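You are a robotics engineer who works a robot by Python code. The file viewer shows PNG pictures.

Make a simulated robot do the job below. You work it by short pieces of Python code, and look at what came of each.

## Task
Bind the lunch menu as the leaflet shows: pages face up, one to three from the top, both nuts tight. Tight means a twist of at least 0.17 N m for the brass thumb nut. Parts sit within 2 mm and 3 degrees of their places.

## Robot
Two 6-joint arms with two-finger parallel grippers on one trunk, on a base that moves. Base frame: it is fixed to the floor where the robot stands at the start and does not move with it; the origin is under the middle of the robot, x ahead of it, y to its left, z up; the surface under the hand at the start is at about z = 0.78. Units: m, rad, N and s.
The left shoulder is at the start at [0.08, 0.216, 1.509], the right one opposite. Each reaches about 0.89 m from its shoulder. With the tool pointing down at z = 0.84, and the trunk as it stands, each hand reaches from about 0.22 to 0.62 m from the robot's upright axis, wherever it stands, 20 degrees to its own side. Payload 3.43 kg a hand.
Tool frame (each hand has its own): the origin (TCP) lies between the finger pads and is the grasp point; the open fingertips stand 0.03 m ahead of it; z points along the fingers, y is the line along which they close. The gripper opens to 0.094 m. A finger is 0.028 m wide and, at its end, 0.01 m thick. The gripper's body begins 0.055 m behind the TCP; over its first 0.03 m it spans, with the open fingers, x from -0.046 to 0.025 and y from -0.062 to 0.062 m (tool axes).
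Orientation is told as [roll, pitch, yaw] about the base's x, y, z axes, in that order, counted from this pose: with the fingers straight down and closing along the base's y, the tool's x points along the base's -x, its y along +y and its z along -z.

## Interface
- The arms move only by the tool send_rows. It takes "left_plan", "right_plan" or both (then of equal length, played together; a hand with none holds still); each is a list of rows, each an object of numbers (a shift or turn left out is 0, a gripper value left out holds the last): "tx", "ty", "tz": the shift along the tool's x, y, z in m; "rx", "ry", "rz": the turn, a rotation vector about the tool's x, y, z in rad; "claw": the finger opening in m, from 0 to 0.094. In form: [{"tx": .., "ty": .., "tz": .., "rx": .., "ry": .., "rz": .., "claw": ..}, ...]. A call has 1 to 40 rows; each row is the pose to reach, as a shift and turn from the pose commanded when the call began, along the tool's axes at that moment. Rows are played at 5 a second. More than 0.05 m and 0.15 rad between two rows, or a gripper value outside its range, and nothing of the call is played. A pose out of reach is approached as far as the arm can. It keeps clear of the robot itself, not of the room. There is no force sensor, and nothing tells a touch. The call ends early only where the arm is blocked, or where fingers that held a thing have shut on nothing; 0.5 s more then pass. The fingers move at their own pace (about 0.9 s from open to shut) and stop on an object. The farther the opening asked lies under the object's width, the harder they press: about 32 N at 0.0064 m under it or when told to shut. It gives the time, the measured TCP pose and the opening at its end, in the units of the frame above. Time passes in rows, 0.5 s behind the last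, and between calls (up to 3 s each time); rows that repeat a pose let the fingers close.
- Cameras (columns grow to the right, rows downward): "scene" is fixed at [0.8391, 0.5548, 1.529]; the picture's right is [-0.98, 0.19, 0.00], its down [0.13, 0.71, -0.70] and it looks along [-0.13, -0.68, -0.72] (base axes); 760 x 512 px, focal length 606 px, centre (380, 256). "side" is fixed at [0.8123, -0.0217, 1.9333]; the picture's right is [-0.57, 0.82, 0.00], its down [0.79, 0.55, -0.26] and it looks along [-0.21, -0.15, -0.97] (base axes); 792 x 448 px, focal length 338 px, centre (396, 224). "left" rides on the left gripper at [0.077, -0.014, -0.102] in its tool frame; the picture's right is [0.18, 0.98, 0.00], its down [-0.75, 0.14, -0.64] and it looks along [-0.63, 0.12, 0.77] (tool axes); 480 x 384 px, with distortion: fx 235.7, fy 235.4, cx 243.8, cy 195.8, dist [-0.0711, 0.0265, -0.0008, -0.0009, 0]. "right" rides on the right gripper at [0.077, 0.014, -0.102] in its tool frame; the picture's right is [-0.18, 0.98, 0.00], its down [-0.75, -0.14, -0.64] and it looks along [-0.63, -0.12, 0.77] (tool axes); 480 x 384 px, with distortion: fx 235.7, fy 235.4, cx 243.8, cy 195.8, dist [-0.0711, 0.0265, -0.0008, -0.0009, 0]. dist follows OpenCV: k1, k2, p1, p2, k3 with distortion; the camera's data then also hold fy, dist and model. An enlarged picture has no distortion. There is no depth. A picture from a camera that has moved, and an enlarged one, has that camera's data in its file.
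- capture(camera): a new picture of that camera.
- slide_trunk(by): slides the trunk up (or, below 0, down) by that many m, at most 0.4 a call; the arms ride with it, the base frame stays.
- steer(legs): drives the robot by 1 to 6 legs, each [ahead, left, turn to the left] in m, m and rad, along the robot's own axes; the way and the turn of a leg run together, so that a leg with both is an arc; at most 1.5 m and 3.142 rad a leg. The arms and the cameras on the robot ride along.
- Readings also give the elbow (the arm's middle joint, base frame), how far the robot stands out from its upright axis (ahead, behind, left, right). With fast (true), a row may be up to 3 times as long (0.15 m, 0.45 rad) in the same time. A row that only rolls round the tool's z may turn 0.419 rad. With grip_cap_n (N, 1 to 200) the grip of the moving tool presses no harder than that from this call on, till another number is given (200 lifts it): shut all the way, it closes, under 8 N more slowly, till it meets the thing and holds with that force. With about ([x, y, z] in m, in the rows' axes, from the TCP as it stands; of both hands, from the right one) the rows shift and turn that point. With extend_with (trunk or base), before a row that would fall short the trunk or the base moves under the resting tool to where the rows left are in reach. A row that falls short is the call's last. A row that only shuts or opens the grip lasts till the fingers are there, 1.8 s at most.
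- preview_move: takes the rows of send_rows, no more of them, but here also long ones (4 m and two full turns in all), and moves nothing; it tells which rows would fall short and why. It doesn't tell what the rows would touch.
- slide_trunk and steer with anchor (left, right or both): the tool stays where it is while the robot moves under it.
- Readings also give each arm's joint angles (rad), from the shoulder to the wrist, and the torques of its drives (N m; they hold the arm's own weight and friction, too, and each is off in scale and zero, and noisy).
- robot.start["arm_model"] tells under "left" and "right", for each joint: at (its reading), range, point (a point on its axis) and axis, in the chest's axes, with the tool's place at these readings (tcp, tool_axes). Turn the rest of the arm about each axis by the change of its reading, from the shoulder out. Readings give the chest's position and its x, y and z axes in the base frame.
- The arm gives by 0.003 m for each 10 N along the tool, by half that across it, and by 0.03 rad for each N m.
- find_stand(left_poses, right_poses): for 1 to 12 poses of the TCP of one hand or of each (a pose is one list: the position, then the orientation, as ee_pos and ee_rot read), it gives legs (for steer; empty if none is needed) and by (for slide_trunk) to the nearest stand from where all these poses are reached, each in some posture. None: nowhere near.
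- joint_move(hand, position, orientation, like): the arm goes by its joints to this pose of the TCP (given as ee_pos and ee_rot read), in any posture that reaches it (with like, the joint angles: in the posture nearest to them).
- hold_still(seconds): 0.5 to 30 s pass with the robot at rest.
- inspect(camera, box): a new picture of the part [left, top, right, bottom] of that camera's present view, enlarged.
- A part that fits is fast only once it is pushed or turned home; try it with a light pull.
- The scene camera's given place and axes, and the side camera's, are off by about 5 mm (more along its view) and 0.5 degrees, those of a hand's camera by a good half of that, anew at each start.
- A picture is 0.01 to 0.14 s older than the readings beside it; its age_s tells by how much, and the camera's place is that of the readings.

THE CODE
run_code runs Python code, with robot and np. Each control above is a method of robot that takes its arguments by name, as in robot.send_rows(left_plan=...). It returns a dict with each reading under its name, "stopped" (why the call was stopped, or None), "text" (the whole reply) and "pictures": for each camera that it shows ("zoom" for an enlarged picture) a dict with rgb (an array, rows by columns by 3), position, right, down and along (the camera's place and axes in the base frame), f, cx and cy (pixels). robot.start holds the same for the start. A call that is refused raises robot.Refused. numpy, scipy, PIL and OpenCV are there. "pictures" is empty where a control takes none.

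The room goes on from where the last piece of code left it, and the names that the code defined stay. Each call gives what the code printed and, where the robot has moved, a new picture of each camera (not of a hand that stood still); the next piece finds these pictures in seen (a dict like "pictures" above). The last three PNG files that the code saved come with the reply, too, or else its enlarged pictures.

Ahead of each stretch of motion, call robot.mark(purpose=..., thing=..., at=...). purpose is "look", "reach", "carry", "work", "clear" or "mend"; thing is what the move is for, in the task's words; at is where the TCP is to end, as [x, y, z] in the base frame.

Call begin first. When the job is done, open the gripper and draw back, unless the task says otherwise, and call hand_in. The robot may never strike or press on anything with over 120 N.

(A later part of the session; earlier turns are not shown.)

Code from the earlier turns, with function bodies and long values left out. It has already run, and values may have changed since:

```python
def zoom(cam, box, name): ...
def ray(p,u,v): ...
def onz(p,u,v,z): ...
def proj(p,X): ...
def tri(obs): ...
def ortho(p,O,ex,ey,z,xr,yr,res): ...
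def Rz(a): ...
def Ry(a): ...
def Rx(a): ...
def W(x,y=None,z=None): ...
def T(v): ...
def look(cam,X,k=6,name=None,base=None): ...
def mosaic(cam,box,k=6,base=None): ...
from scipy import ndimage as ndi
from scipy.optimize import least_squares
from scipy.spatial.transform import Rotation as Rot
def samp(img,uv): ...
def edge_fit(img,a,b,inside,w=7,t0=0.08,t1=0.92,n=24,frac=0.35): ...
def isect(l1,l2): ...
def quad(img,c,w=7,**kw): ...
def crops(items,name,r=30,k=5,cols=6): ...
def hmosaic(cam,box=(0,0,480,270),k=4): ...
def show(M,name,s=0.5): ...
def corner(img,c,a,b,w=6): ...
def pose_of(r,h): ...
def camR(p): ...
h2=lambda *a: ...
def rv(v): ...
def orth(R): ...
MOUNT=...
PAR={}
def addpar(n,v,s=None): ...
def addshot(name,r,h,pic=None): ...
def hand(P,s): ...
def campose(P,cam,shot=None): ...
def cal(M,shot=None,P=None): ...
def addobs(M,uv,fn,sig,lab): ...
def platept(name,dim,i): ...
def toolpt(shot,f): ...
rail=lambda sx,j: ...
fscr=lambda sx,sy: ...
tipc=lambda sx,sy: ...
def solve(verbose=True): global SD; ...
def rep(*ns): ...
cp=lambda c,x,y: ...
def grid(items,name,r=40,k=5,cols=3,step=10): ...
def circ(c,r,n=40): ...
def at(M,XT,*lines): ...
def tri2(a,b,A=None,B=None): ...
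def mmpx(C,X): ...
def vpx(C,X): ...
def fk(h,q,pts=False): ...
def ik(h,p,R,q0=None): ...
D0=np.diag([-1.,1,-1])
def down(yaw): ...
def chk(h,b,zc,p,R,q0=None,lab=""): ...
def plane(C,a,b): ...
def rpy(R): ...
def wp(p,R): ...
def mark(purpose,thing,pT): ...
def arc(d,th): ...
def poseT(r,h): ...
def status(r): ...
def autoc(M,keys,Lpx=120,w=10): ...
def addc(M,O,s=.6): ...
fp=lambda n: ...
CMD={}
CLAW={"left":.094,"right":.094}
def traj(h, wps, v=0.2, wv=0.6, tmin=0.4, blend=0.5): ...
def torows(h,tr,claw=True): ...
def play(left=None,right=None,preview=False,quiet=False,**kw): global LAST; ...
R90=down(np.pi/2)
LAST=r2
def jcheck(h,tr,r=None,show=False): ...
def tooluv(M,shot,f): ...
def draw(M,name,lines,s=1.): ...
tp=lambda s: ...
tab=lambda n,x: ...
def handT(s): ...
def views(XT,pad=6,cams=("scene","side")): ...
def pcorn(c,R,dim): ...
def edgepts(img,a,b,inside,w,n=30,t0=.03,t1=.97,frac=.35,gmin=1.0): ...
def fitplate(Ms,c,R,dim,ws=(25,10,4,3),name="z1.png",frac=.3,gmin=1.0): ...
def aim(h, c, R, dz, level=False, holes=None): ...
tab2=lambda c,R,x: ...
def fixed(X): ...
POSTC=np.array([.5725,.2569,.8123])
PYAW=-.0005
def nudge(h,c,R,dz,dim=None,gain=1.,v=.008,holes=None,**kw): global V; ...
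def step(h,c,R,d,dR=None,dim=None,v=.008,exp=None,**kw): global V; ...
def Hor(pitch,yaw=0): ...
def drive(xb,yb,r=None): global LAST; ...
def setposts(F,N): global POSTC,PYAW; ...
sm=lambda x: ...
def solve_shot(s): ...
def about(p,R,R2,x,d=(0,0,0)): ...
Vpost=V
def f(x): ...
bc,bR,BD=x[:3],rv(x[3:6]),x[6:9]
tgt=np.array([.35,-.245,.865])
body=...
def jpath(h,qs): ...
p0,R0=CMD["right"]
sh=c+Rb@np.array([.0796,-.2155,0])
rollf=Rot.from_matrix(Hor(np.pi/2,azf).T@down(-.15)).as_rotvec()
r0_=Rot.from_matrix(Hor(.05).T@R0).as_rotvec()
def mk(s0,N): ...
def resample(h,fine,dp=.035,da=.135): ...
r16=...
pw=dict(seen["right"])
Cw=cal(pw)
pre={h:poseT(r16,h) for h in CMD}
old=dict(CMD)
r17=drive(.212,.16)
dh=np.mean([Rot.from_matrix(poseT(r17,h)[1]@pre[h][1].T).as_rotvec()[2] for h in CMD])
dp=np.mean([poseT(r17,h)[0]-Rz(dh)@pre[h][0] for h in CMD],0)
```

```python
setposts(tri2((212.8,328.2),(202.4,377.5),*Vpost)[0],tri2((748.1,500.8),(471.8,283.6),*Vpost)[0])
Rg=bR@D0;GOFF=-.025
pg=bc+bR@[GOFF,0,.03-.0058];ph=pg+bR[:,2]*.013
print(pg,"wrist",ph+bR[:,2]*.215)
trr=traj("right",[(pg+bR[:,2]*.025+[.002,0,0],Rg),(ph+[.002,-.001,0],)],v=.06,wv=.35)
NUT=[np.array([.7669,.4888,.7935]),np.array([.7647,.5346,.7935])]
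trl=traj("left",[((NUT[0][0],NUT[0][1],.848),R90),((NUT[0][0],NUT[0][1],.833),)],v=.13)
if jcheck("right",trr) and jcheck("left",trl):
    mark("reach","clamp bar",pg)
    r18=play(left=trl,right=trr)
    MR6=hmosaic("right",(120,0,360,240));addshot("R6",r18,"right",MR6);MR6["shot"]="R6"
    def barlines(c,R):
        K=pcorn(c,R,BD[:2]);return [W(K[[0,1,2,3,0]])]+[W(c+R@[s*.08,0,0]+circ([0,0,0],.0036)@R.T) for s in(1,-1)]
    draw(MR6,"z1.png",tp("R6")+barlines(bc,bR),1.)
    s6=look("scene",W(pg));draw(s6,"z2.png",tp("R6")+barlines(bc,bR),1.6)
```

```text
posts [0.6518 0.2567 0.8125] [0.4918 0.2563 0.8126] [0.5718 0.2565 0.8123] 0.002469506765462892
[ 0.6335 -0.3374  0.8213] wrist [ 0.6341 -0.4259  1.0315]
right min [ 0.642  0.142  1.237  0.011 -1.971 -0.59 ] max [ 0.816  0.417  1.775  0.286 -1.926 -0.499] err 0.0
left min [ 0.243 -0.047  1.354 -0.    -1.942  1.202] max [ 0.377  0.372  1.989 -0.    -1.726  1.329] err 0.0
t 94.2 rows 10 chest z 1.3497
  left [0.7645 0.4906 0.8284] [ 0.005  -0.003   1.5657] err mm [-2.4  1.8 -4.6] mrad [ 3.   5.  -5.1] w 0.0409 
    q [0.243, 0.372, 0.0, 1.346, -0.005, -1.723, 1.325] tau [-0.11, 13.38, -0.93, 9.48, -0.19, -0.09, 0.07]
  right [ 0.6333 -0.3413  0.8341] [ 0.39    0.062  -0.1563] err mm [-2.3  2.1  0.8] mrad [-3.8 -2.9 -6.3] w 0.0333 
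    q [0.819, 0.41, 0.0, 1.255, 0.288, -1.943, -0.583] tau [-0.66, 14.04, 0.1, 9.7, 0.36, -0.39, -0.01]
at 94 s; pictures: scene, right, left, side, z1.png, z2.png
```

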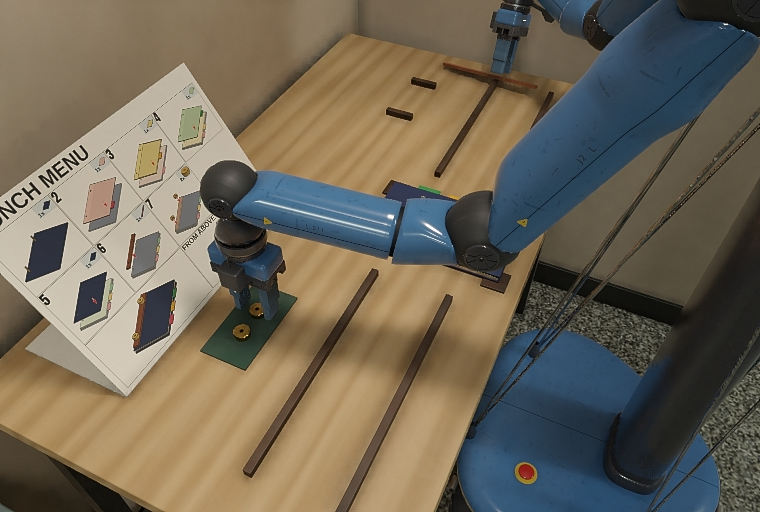

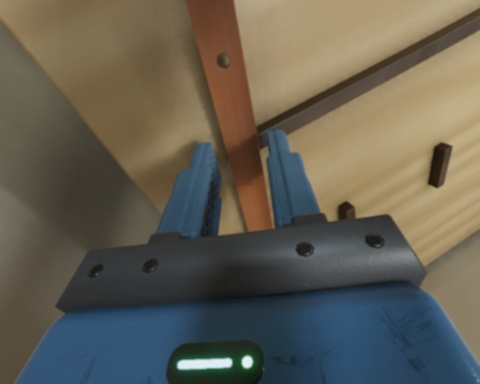

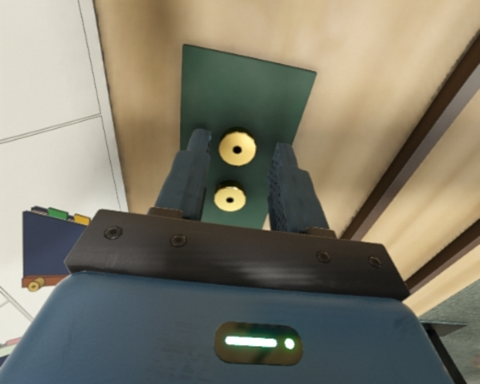

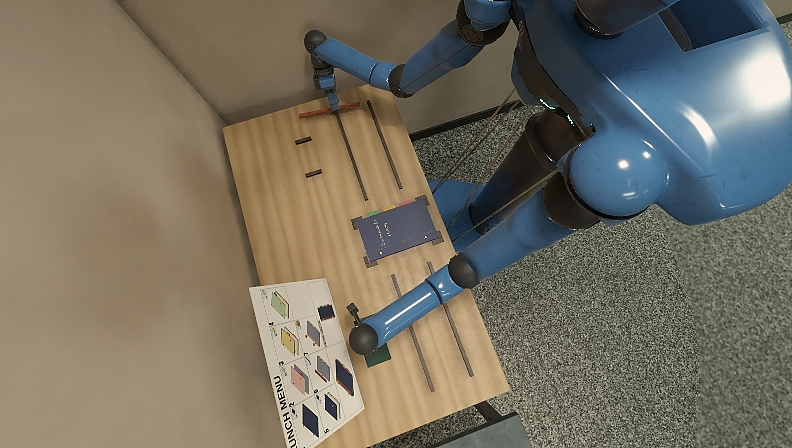

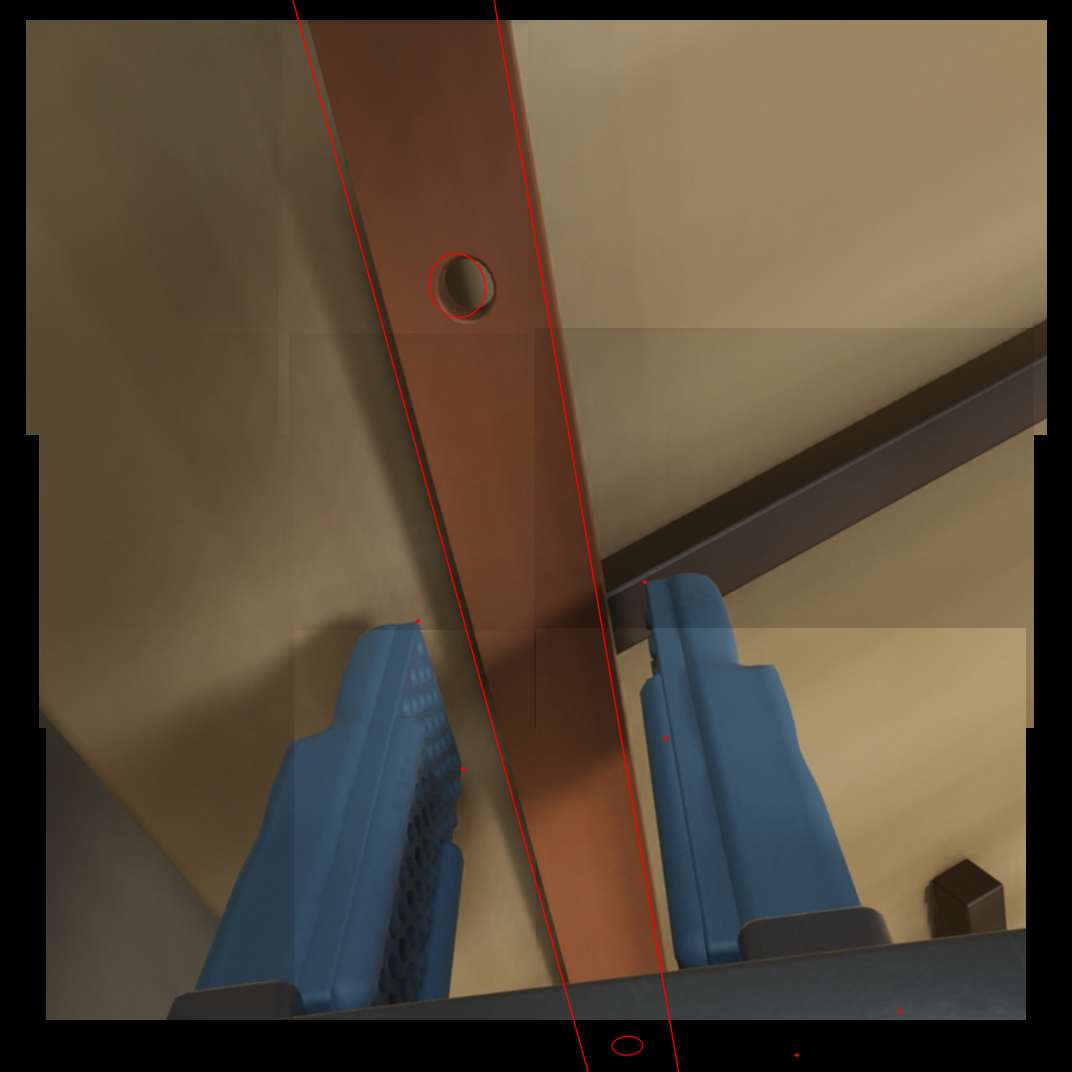

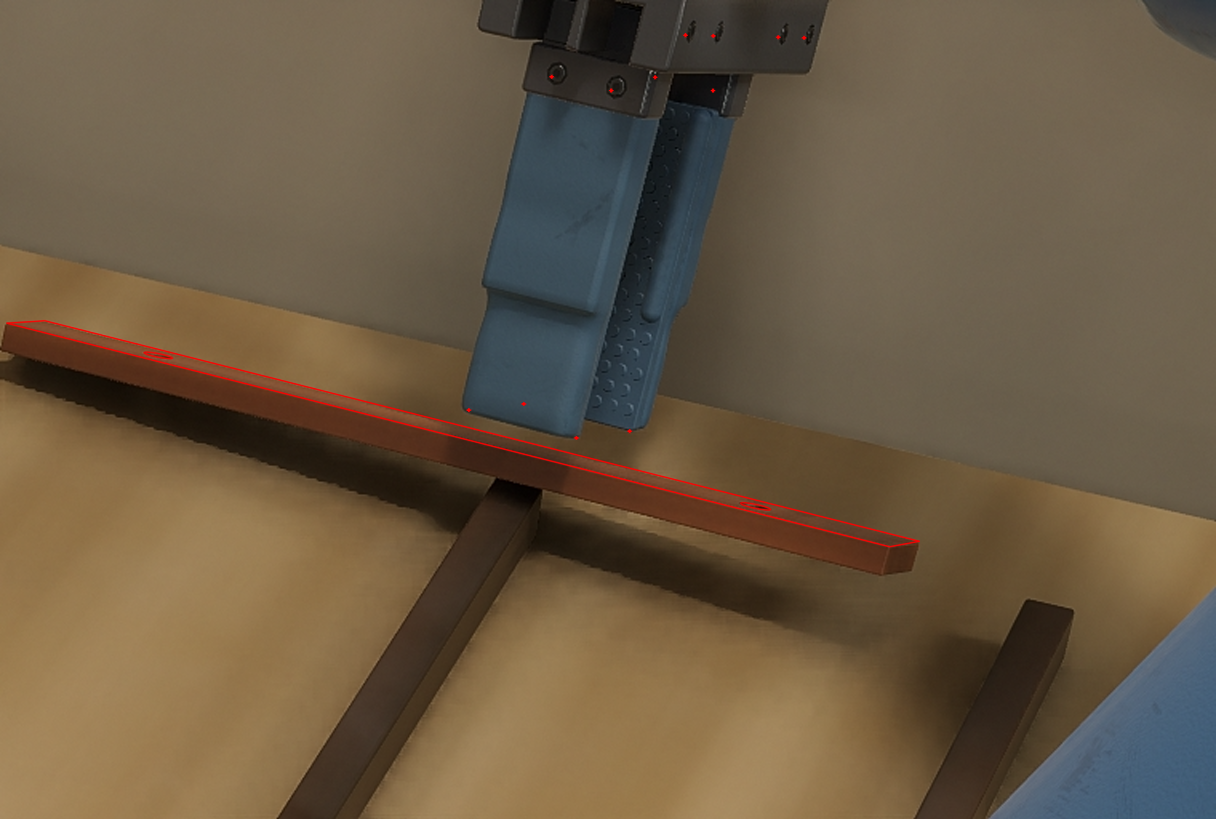

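```python
for uv,f in[((556,72),fscr(-1,1)),((616,87),fscr(1,1)),((691,31),rail(1,3)),((718,32),rail(1,2)),((783,34),rail(1,1)),((809,35),rail(1,0))]: addobs(s6,np.array(uv)/1.6,toolpt("R6",f),.8,"r")
addobs(MR6,(466,288),fixed(W(bc+bR@[-.08,0,0])),3,"h")
solve_shot("R6");t,R=handT("R6");print(t,CMD["right"][0]);print("bar grasp pt in tool",R.T@(bc+bR@[GOFF,0,0]-t),Rot.from_matrix(R.T@Rg).as_rotvec())
def toolray(M,u,v):
    h=M["cam"];t,R=MOUNT[h];q=dict(M);Rc=R@rv(PAR[h][3:]);q.update(position=t+R@PAR[h][:3],right=Rc[:,0],down=Rc[:,1],along=Rc[:,2]);return q
Ct=toolray(MR6,0,0)
e1=edge_fit(MR6["rgb"],(309,22),(570,982),(480,400));e2=edge_fit(MR6["rgb"],(508,22),(666,972),(480,400))
for z in(.036,.038,.040):
    print(z,[onz(Ct,*u,z)[:2] for u in(e1[0],e2[0],e1[1],e2[1])],onz(Ct,466,288,z)[:2])
```

```text
fit [-0.0012 -0.0004  0.0006  0.0002 -0.0005 -0.0001] res [ 0.4  0.8  0.  -0.2 -0.5  0.3  0.   0.1 -0.  -0.2 -0.2 -0.5 -0.2  0.1 -1.3 -0.5  0.6  0.1 -0.3 -0.1]
[ 0.6329 -0.3425  0.8349] [ 0.6356 -0.3435  0.8333]
bar grasp pt in tool [-0.0005 -0.0003  0.0386] [-0.0035  0.0064 -0.0042]
0.036 [array([ 0.0829, -0.011 ]), array([0.0789, 0.0104]), array([-0.0776, -0.0099]), array([-0.0781,  0.0115])] [ 0.0549 -0.0002]
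0.038 [array([ 0.083 , -0.0114]), array([0.079 , 0.0103]), array([-0.0799, -0.0102]), array([-0.0803,  0.0115])] [ 0.0546 -0.0004]
0.04 [array([ 0.0831, -0.0118]), array([0.079 , 0.0102]), array([-0.0821, -0.0106]), array([-0.0826,  0.0114])] [ 0.0543 -0.0006]
at 94 s; pictures: none, as the robot has not moved
```

```python
p,R=CMD["right"];p=p+R[:,2]*.014
tr=traj("right",[(p,)],v=.03,blend=.3)
r=play(right=tr+[(p,R,.033),(p,R,.014)])
if .019<r["right_gripper_width"]<.0235:
    q=POSTC+[GOFF+.002,-.001,.0245+.007+.006];mark("carry","clamp bar",(q[0],q[1],.8275))
    tr=traj("right",[(p+[0,.008,.025],Rx(-.1)@R),((.60,-.14,.860),down(0)),((q[0],q[1],.860),down(PYAW+.004)),(q,)],v=.16,blend=.6)
    low=min(((pp+np.array([[-.143,0,.032],[.093,0,.032]])@RR.T)[:,2].min()) for pp,RR,_ in tr[3:]);print(low)
    if jcheck("right",tr):
        pv=robot.preview_move(right_plan=torows("right",tr))["text"];print(pv)
        if "every row" in pv:
            r19=play(right=tr)
            MR7=hmosaic("right",(120,0,360,240));addshot("R7",r19,"right",MR7);MR7["shot"]="R7"
            draw(MR7,"z1.png",[W(circ(PAR["postN"],.002))],1.)
            V=views(pcorn(POSTC,np.eye(3),[.26,.08]),6);show(V[1],"z2.png",2.);show(V[0],"z3.png",1.)
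```

```text
t 96.5 rows 6 chest z 1.3497
  right [ 0.6331 -0.3363  0.822 ] [ 0.391   0.064  -0.1553] err mm [-2.5  1.7  1.6] mrad [-2.5 -1.1 -5.3] w 0.0207 
    q [0.81, 0.398, 0.0, 1.23, 0.286, -1.908, -0.586] tau [-0.81, 14.2, 0.21, 9.21, 0.38, -0.37, 0.0]
0.813092161235891
right min [-0.886 -0.144  1.243  0.    -1.969 -0.582] max [ 0.799  0.398  2.08   0.274 -1.869  0.878] err 0.0
every row is in reach
t 101.8 rows 24 chest z 1.3497
  right [0.5483 0.2586 0.8496] [ 0.001  -0.005   0.0007] err mm [-0.6  3.1 -0.2] mrad [ 1.  -5.  -5.8] w 0.0207 
    q [-0.894, 0.15, 0.0, 1.723, -0.002, -1.868, 0.89] tau [-0.62, 10.74, 0.05, 9.22, 0.02, 0.3, -0.02]
at 102 s; pictures: scene, right, side, z1.png, z2.png, z3.png
```

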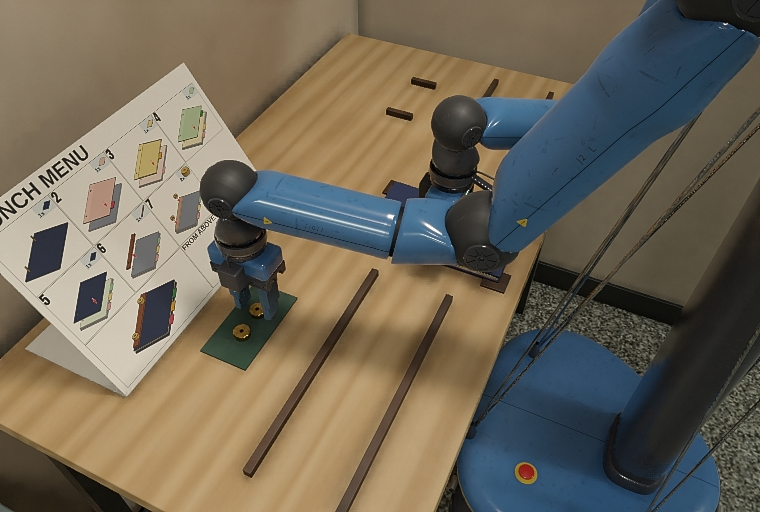

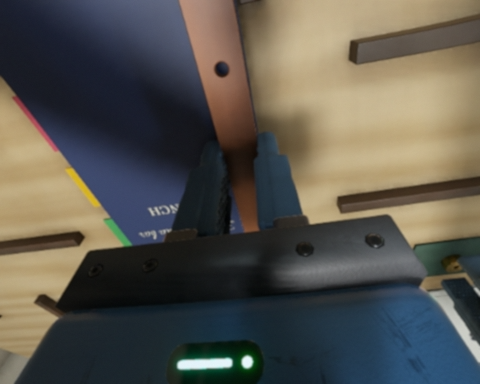

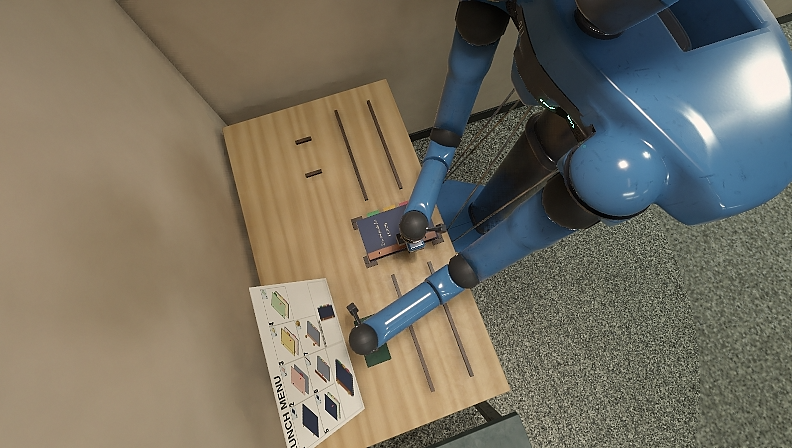

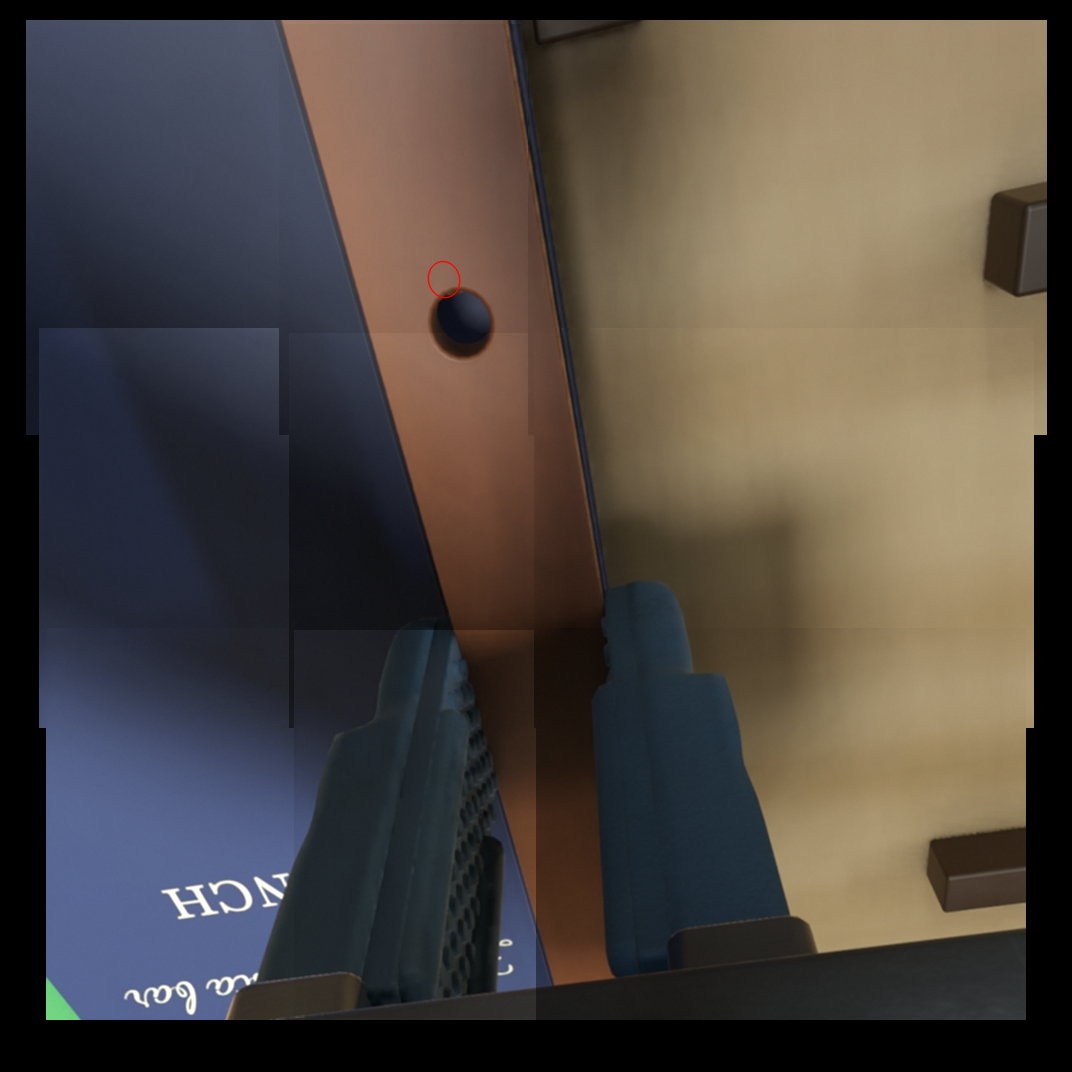

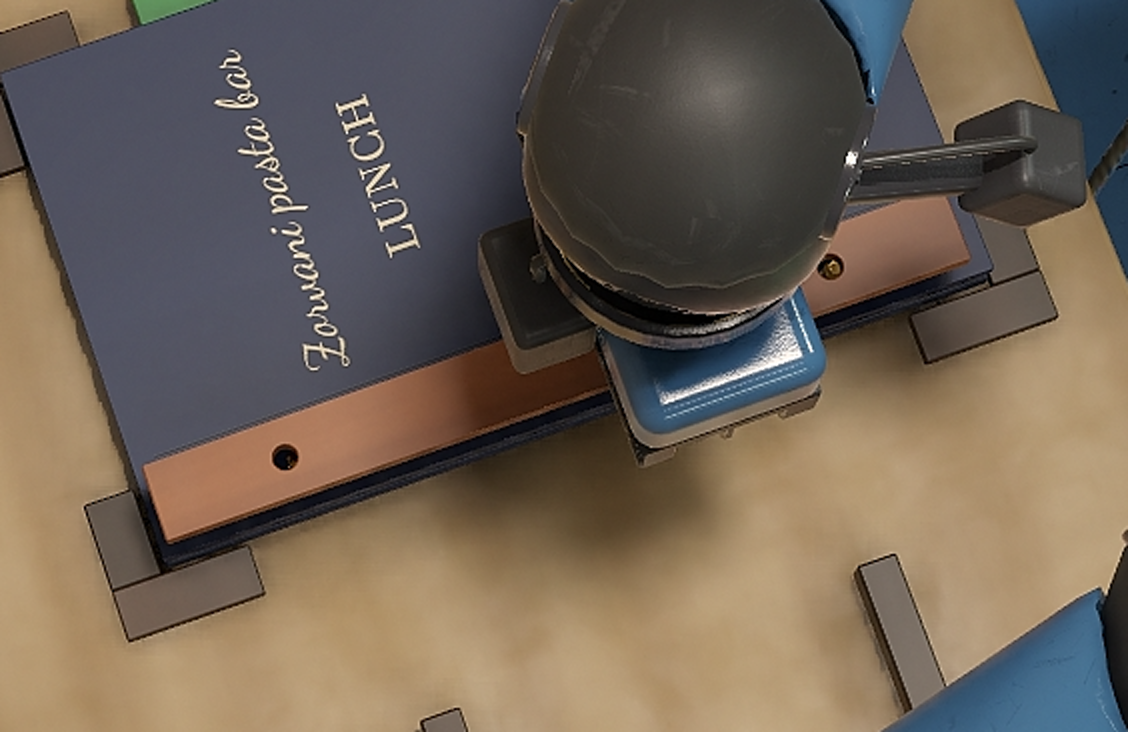

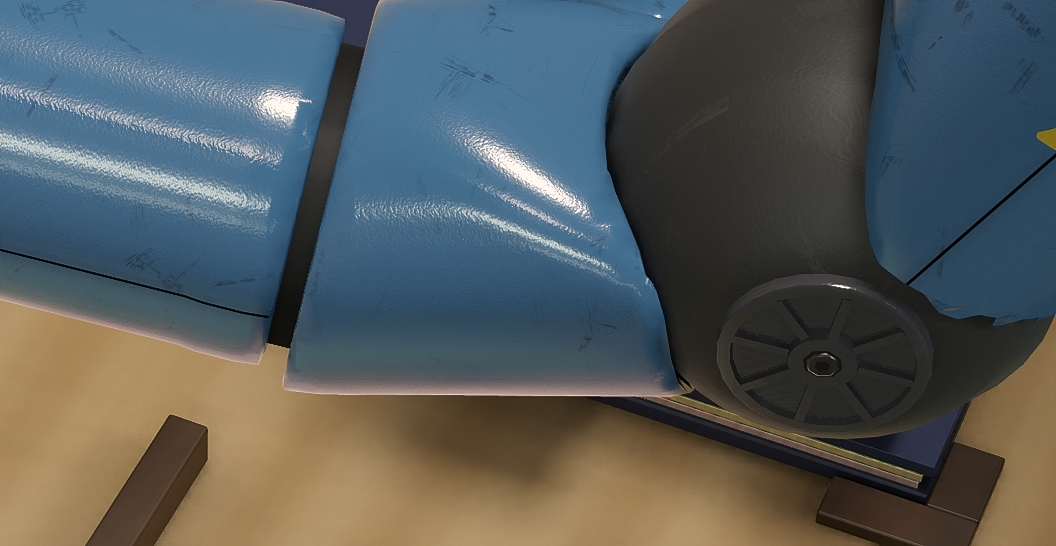

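```python
def fitcirc(C,c,r,w=4,world=True,frac=.4,n=48,it=3):
    c=np.array(c,float);F=(lambda X:W(X)) if world else (lambda X:X);G=T if world else (lambda X:X)
    for k in range(it):
        uv=proj(C,F(circ(c,r,n)[:-1]));c0=proj(C,F(c))[0];pts=[];ww=w if k==0 else max(2,w/2);s=np.arange(ww,-ww-.01,-.25)
        for q in uv:
            d=(q-c0)/np.linalg.norm(q-c0);pr=samp(C["rgb"],(q+s[:,None]*d)[None])[0]
            g=np.linalg.norm(ndi.gaussian_filter1d(pr,2.5,axis=0,order=1,mode="nearest"),axis=1)
            pk=[i for i in range(1,len(g)-1) if g[i]>=g[i-1] and g[i]>g[i+1] and g[i]>frac*g.max()]
            if pk:
                i=pk[0];o=0.5*(g[i-1]-g[i+1])/(g[i-1]-2*g[i]+g[i+1]);pts.append(G(onz(C,*(q+(s[i]-.25*o)*d),c[2]))[:2])
        pts=np.array(pts);z=least_squares(lambda x:(np.linalg.norm(pts-x[:2],axis=1)-x[2])*1000,[*c[:2],r],x_scale=1e-3,loss="cauchy",f_scale=.15)
        c[:2]=z.x[:2];r=z.x[2]
    return c,r,np.median(abs(z.fun))
def barholes(M,z,guess):
    C=cal(M);out=[];it=[]
    for g,n in zip(guess,("postF","postN")):
        c,r,e=fitcirc(C,[g[0],g[1],z],.0036);out.append(c);print(n,"hole-post",((c-PAR[n])*1000).round(2),"r",round(r*1000,2),round(e,2))
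        it.append(at(M,c,circ(c,r),circ(PAR[n],.002)))
    grid(it,"z1.png",r=18,k=10,cols=2);return out
C=cal(V[1]);H=barholes(V[1],.825,[T(onz(C,285/2,457/2,.825)),T(onz(C,831/2,267/2,.825))])
Ct=toolray(MR7,0,0);e1=edge_fit(MR7["rgb"],(281,22),(448,620),(450,300));e2=edge_fit(MR7["rgb"],(508,22),(600,580),(450,300))
for z in(.023,.0245,.026): print(z,[onz(Ct,*u,z)[:2] for u in(e1[0],e2[0],e1[1],e2[1])],onz(Ct,462,323,z)[:2])
```

```text
postF hole-post [ 3.36  1.77 12.7 ] r 3.62 0.04
postN hole-post [ 3.27  1.65 12.7 ] r 3.73 0.05
0.023 [array([ 0.0828, -0.0111]), array([0.0786, 0.011 ]), array([ 0.0168, -0.0109]), array([0.0188, 0.0112])] [ 0.0535 -0.    ]
0.0245 [array([ 0.0828, -0.0114]), array([0.0786, 0.0109]), array([ 0.0161, -0.0112]), array([0.0181, 0.0112])] [ 0.0532 -0.0002]
0.026 [array([ 0.0829, -0.0118]), array([0.0787, 0.0109]), array([ 0.0154, -0.0115]), array([0.0174, 0.0111])] [ 0.0529 -0.0004]
at 102 s; pictures: z1.png
```

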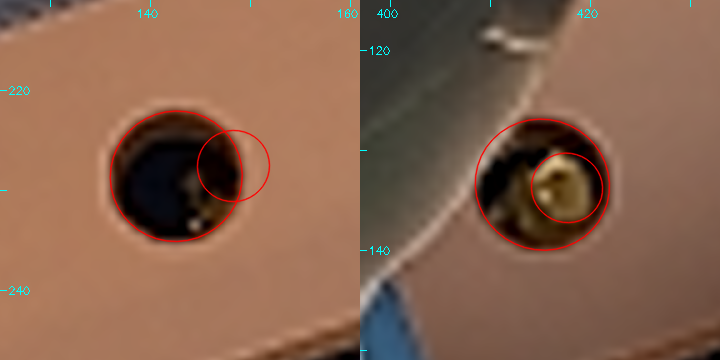

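```python
def bstep(d,dR=None):
    global H,V
    d=np.array(d)/1000
    r=play(right=traj("right",[(CMD["right"][0]+d,None if dR is None else rv(np.array(dR)/1000)@CMD["right"][1])],v=.01,blend=.25))
    V=views(pcorn(POSTC,np.eye(3),[.26,.08]),6,cams=("side",))
    H=barholes(V[0],H[0][2]+d[2],[h+d for h in H])
    global ZR
    ZR=zoom("right",[182,37,262,101],"z2.png");ZR["cam"]="right"
bstep([-3.3,-1.7,-4.7])
```

```text
t 103.2 rows 5 chest z 1.3497
  right [0.5461 0.2564 0.8458] [ 0.001  -0.005   0.0007] err mm [0.6 2.6 0.7] mrad [ 1.  -5.  -5.8] w 0.0207 
    q [-0.895, 0.138, 0.0, 1.724, -0.002, -1.857, 0.892] tau [-0.42, 11.34, 0.56, 9.36, 0.0, 0.25, -0.01]
postF hole-post [ 0.09 -1.04  8.  ] r 3.6 0.05
postN hole-post [-0.08 -1.23  8.  ] r 3.7 0.05
at 103 s; pictures: scene, right, side, z1.png, z2.png
```

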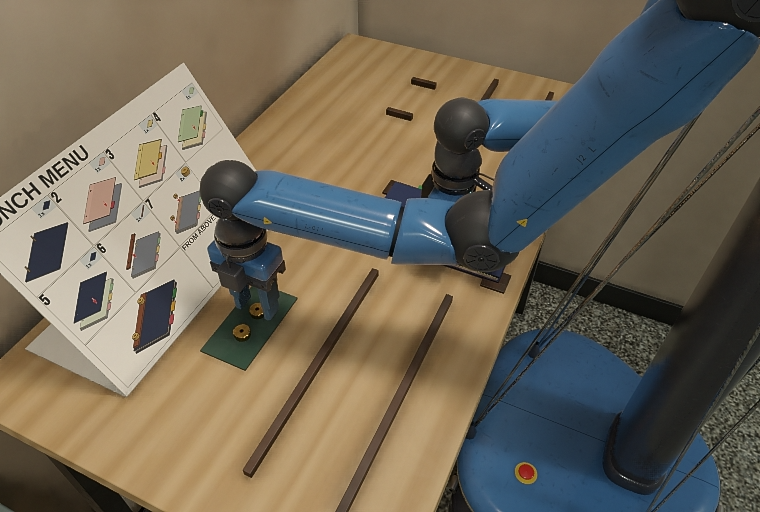

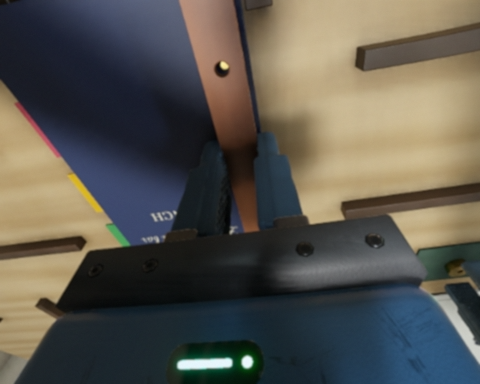

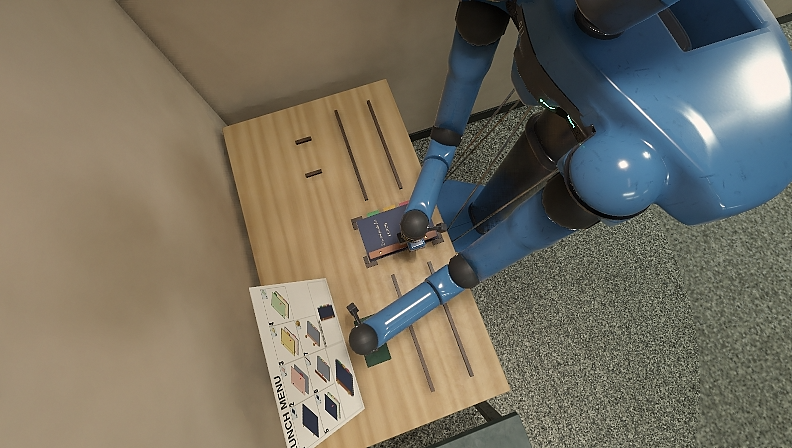

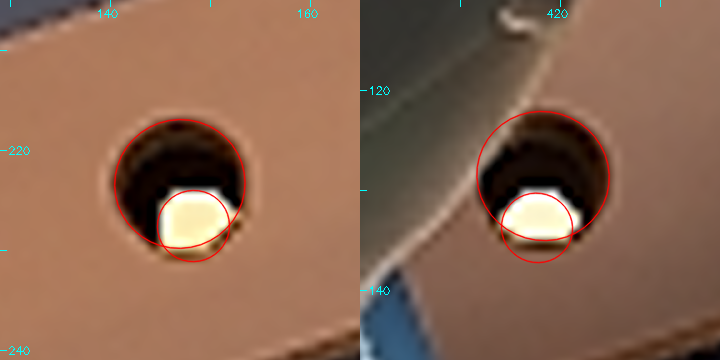

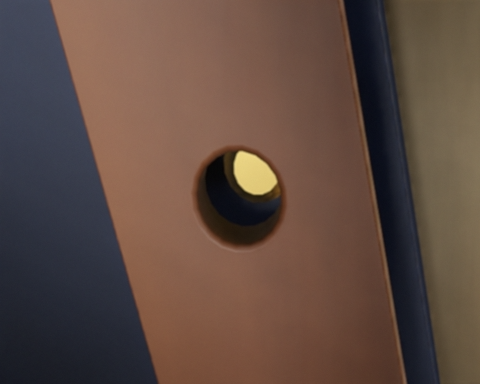

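```python
Ct=toolray(ZR,0,0);print("tool: hole",onz(Ct,240,198,.0235),"post",onz(Ct,256,171,.0315))
bstep([-.1,.8,-1.8])
```

```text
tool: hole [ 0.0533 -0.0001  0.0235] post [0.0536 0.0008 0.0315]
t 104.1 rows 3 chest z 1.3497
  right [0.5437 0.256  0.8421] [ 0.001  -0.005   0.0007] err mm [-1.7  1.4 -1.2] mrad [ 1.  -5.  -5.8] w 0.0207 
    q [-0.897, 0.136, 0.0, 1.717, -0.002, -1.85, 0.894] tau [-0.39, 11.07, 0.37, 9.42, -0.03, 0.26, -0.06]
postF hole-post [-0.38  0.02  6.2 ] r 3.63 0.05
postN hole-post [-0.55 -0.22  6.2 ] r 3.63 0.08
at 104 s; pictures: scene, side, z1.png, z2.png
```

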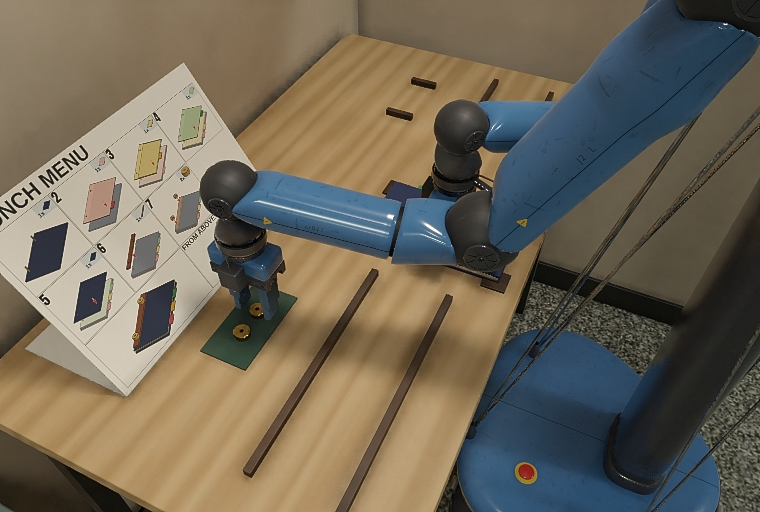

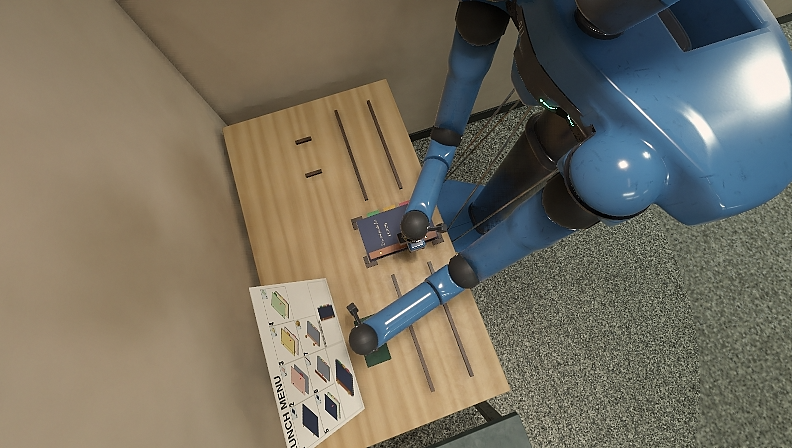

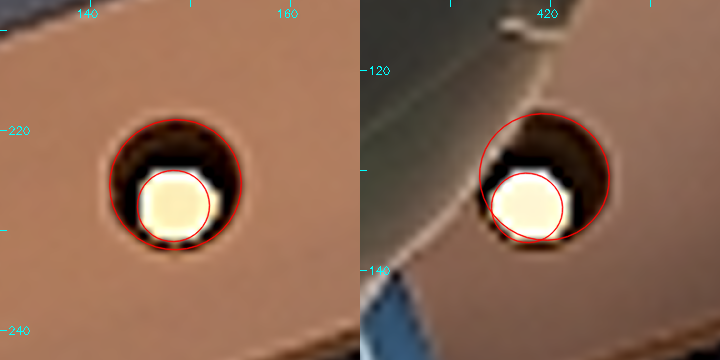

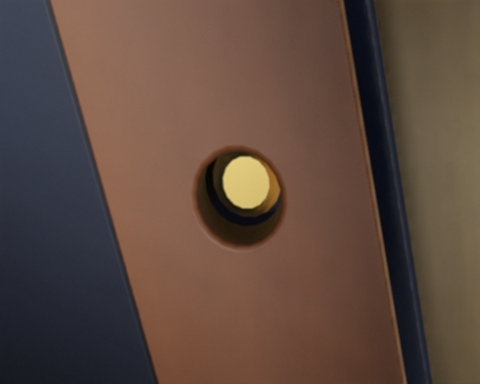

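```python
bstep([.3,0,-4.5])
t,R=poseT(LAST,"right")
if abs(t[2]-CMD["right"][0][2])<.002 and abs(rpy(R)[1]+.005)<.005 and LAST["right_joint torques"][3]>8.3:
    bstep([0,0,-10.4])
    show(V[0],"z3.png",2.)
```

```text
t 105.0 rows 4 chest z 1.3497
  right [0.5444 0.2565 0.839 ] [ 0.001  -0.005   0.0007] err mm [-1.3  1.9  0.2] mrad [ 1.  -5.  -5.8] w 0.0207 
    q [-0.897, 0.136, 0.0, 1.705, -0.002, -1.838, 0.894] tau [-0.53, 10.16, 0.15, 9.78, 0.0, 0.2, -0.01]
postF hole-post [0.12 0.08 1.7 ] r 3.61 0.04
postN hole-post [-0.68 -0.45  1.7 ] r 2.97 0.11
t 106.6 rows 7 chest z 1.3497
  right [0.5445 0.2562 0.8287] [ 0.001  -0.005   0.0007] err mm [-1.2  1.6  0.3] mrad [ 1.  -5.  -5.8] w 0.0206 
    q [-0.895, 0.133, 0.0, 1.676, -0.002, -1.805, 0.892] tau [-0.41, 10.62, 0.08, 9.59, -0.06, 0.28, -0.01]
postF hole-post [ 0.71 -0.22 -8.7 ] r 3.75 0.07
postN hole-post [ 0.3  -0.08 -8.7 ] r 3.67 0.28
at 107 s; pictures: scene, right, side, z1.png, z2.png, z3.png
```

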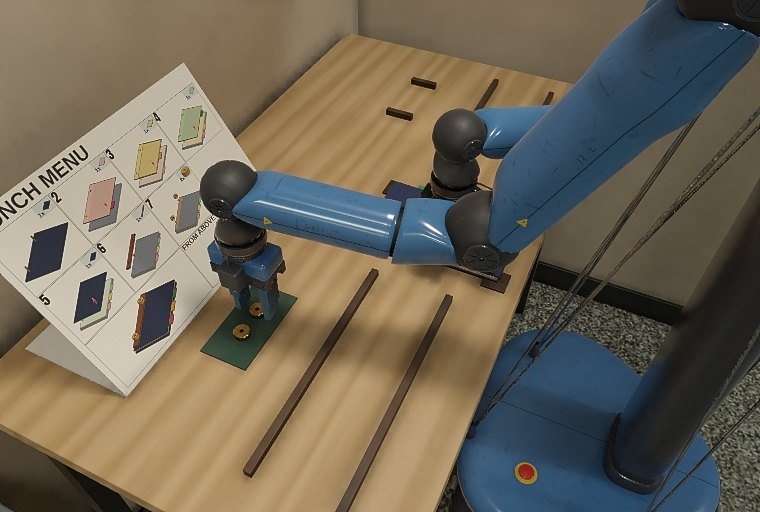

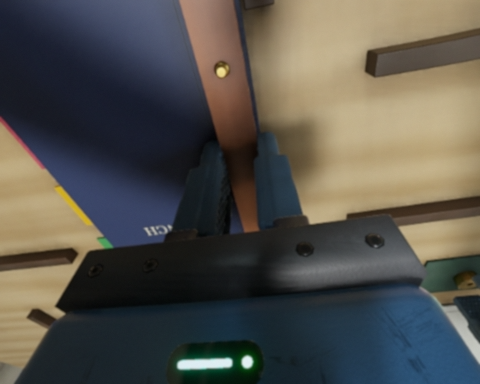

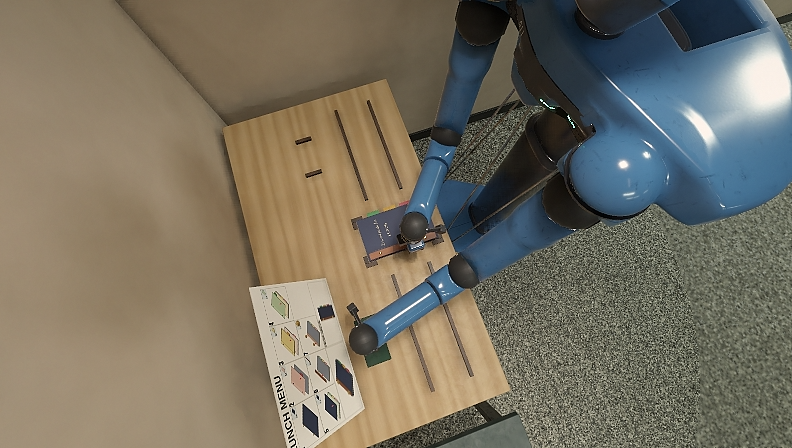

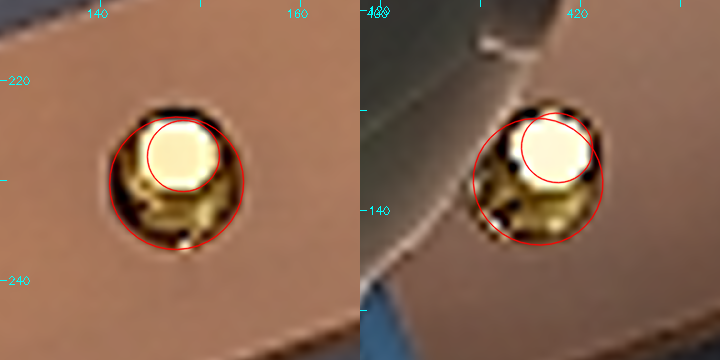

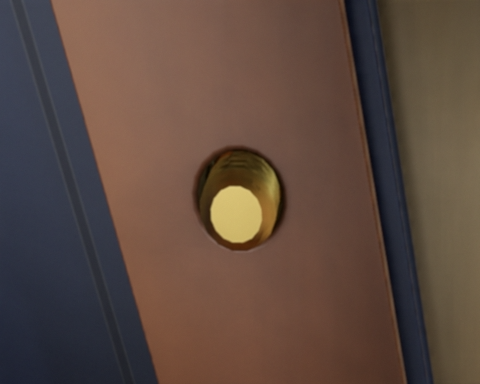

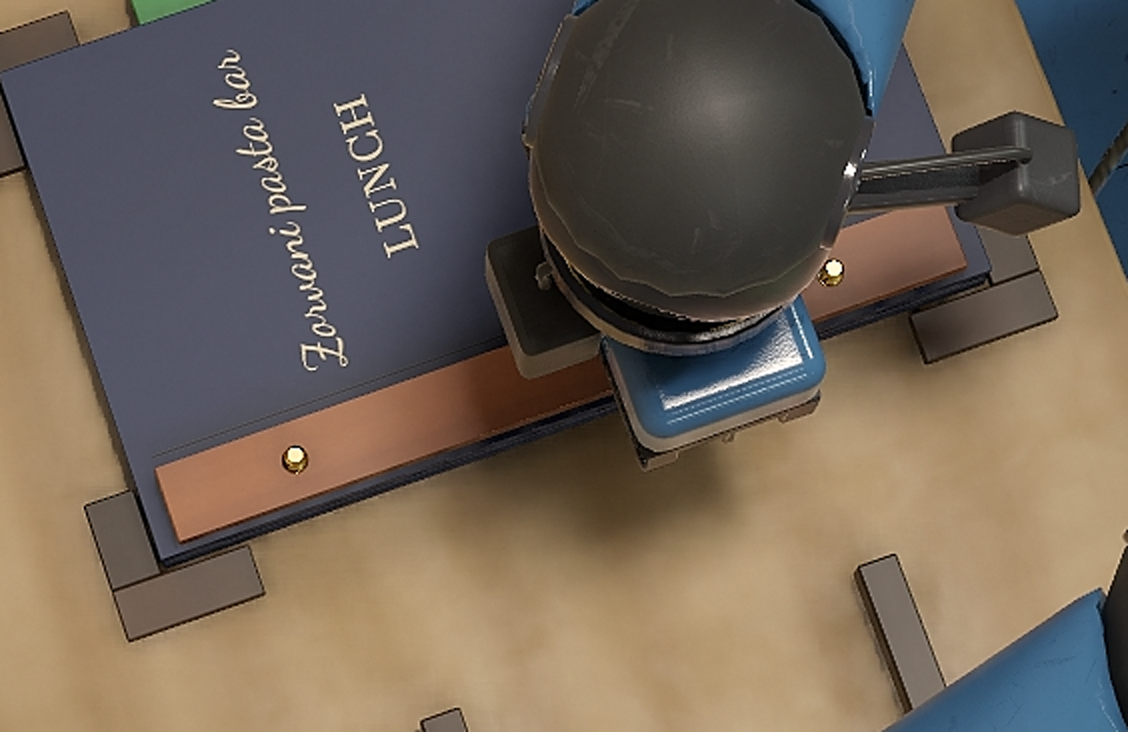

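```python
p,R=CMD["right"];p=p-[0,0,.0008]
mark("clear","clamp bar",(.60,-.03,.862))
play(right=[(p,R,.014),(p,R,.036)])
tr=traj("right",[((p[0],p[1],.858),),((.60,-.03,.862),)])
if jcheck("right",tr): r20=play(right=tr)
status(r20)
ZL=zoom("left",[178,105,298,201],"z1.png");ZL["cam"]="left";addshot("L4",r20,"left",ZL);ZL["shot"]="L4"
s7=look("scene",W(NUT[0]+[0,0,.04]))
draw(s7,"z2.png",tp("L4")+[W(circ(n,.0126)) for n in NUT],1.6);draw(ZL,"z1.png",tp("L4")+[W(circ(n,r)) for n in NUT for r in(.0126,.0032)],2)
```

```text
t 107.5 rows 2 chest z 1.3497
  right [0.5447 0.2563 0.8284] [ 0.001  -0.005   0.0007] err mm [-1.   1.7  0.8] mrad [ 1.  -5.  -5.8] w 0.0359 
    q [-0.895, 0.133, 0.0, 1.674, -0.002, -1.805, 0.892] tau [-0.37, 10.68, 0.2, 9.59, 0.09, 0.07, -0.04]
right min [-0.89  -0.108  1.694  0.    -1.944  0.081] max [-0.089  0.132  2.05   0.    -1.826  0.881] err 0.0
t 110.1 rows 11 chest z 1.3497
  right [ 0.5974 -0.0273  0.861 ] [ 0.002  -0.005   0.0007] err mm [-2.6  2.7 -1. ] mrad [ 2.  -5.  -5.8] w 0.0359 
    q [-0.099, -0.112, 0.0, 2.058, 0.003, -1.943, 0.096] tau [-0.43, 6.56, 0.09, 9.18, -0.06, 0.23, -0.05]
t 110.1 stopped None base [0.2133 0.1592] -0.0023 chest [0.2132 0.1589 1.3497]
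  left [0.7641 0.4907 0.8286] [ 0.005  -0.003   1.5657] w 0.0409 q [0.243, 0.372, 0.0, 1.347, -0.005, -1.724, 1.325] tau [-0.79, 14.02, -0.38, 9.56, -0.14, -0.16, 0.07]
  right [ 0.5974 -0.0273  0.861 ] [ 0.002  -0.005   0.0007] w 0.0359 q [-0.099, -0.112, 0.0, 2.058, 0.003, -1.943, 0.096] tau [-0.43, 6.56, 0.09, 9.18, -0.06, 0.23, -0.05]
at 110 s; pictures: scene, right, side, z2.png, z1.png
```

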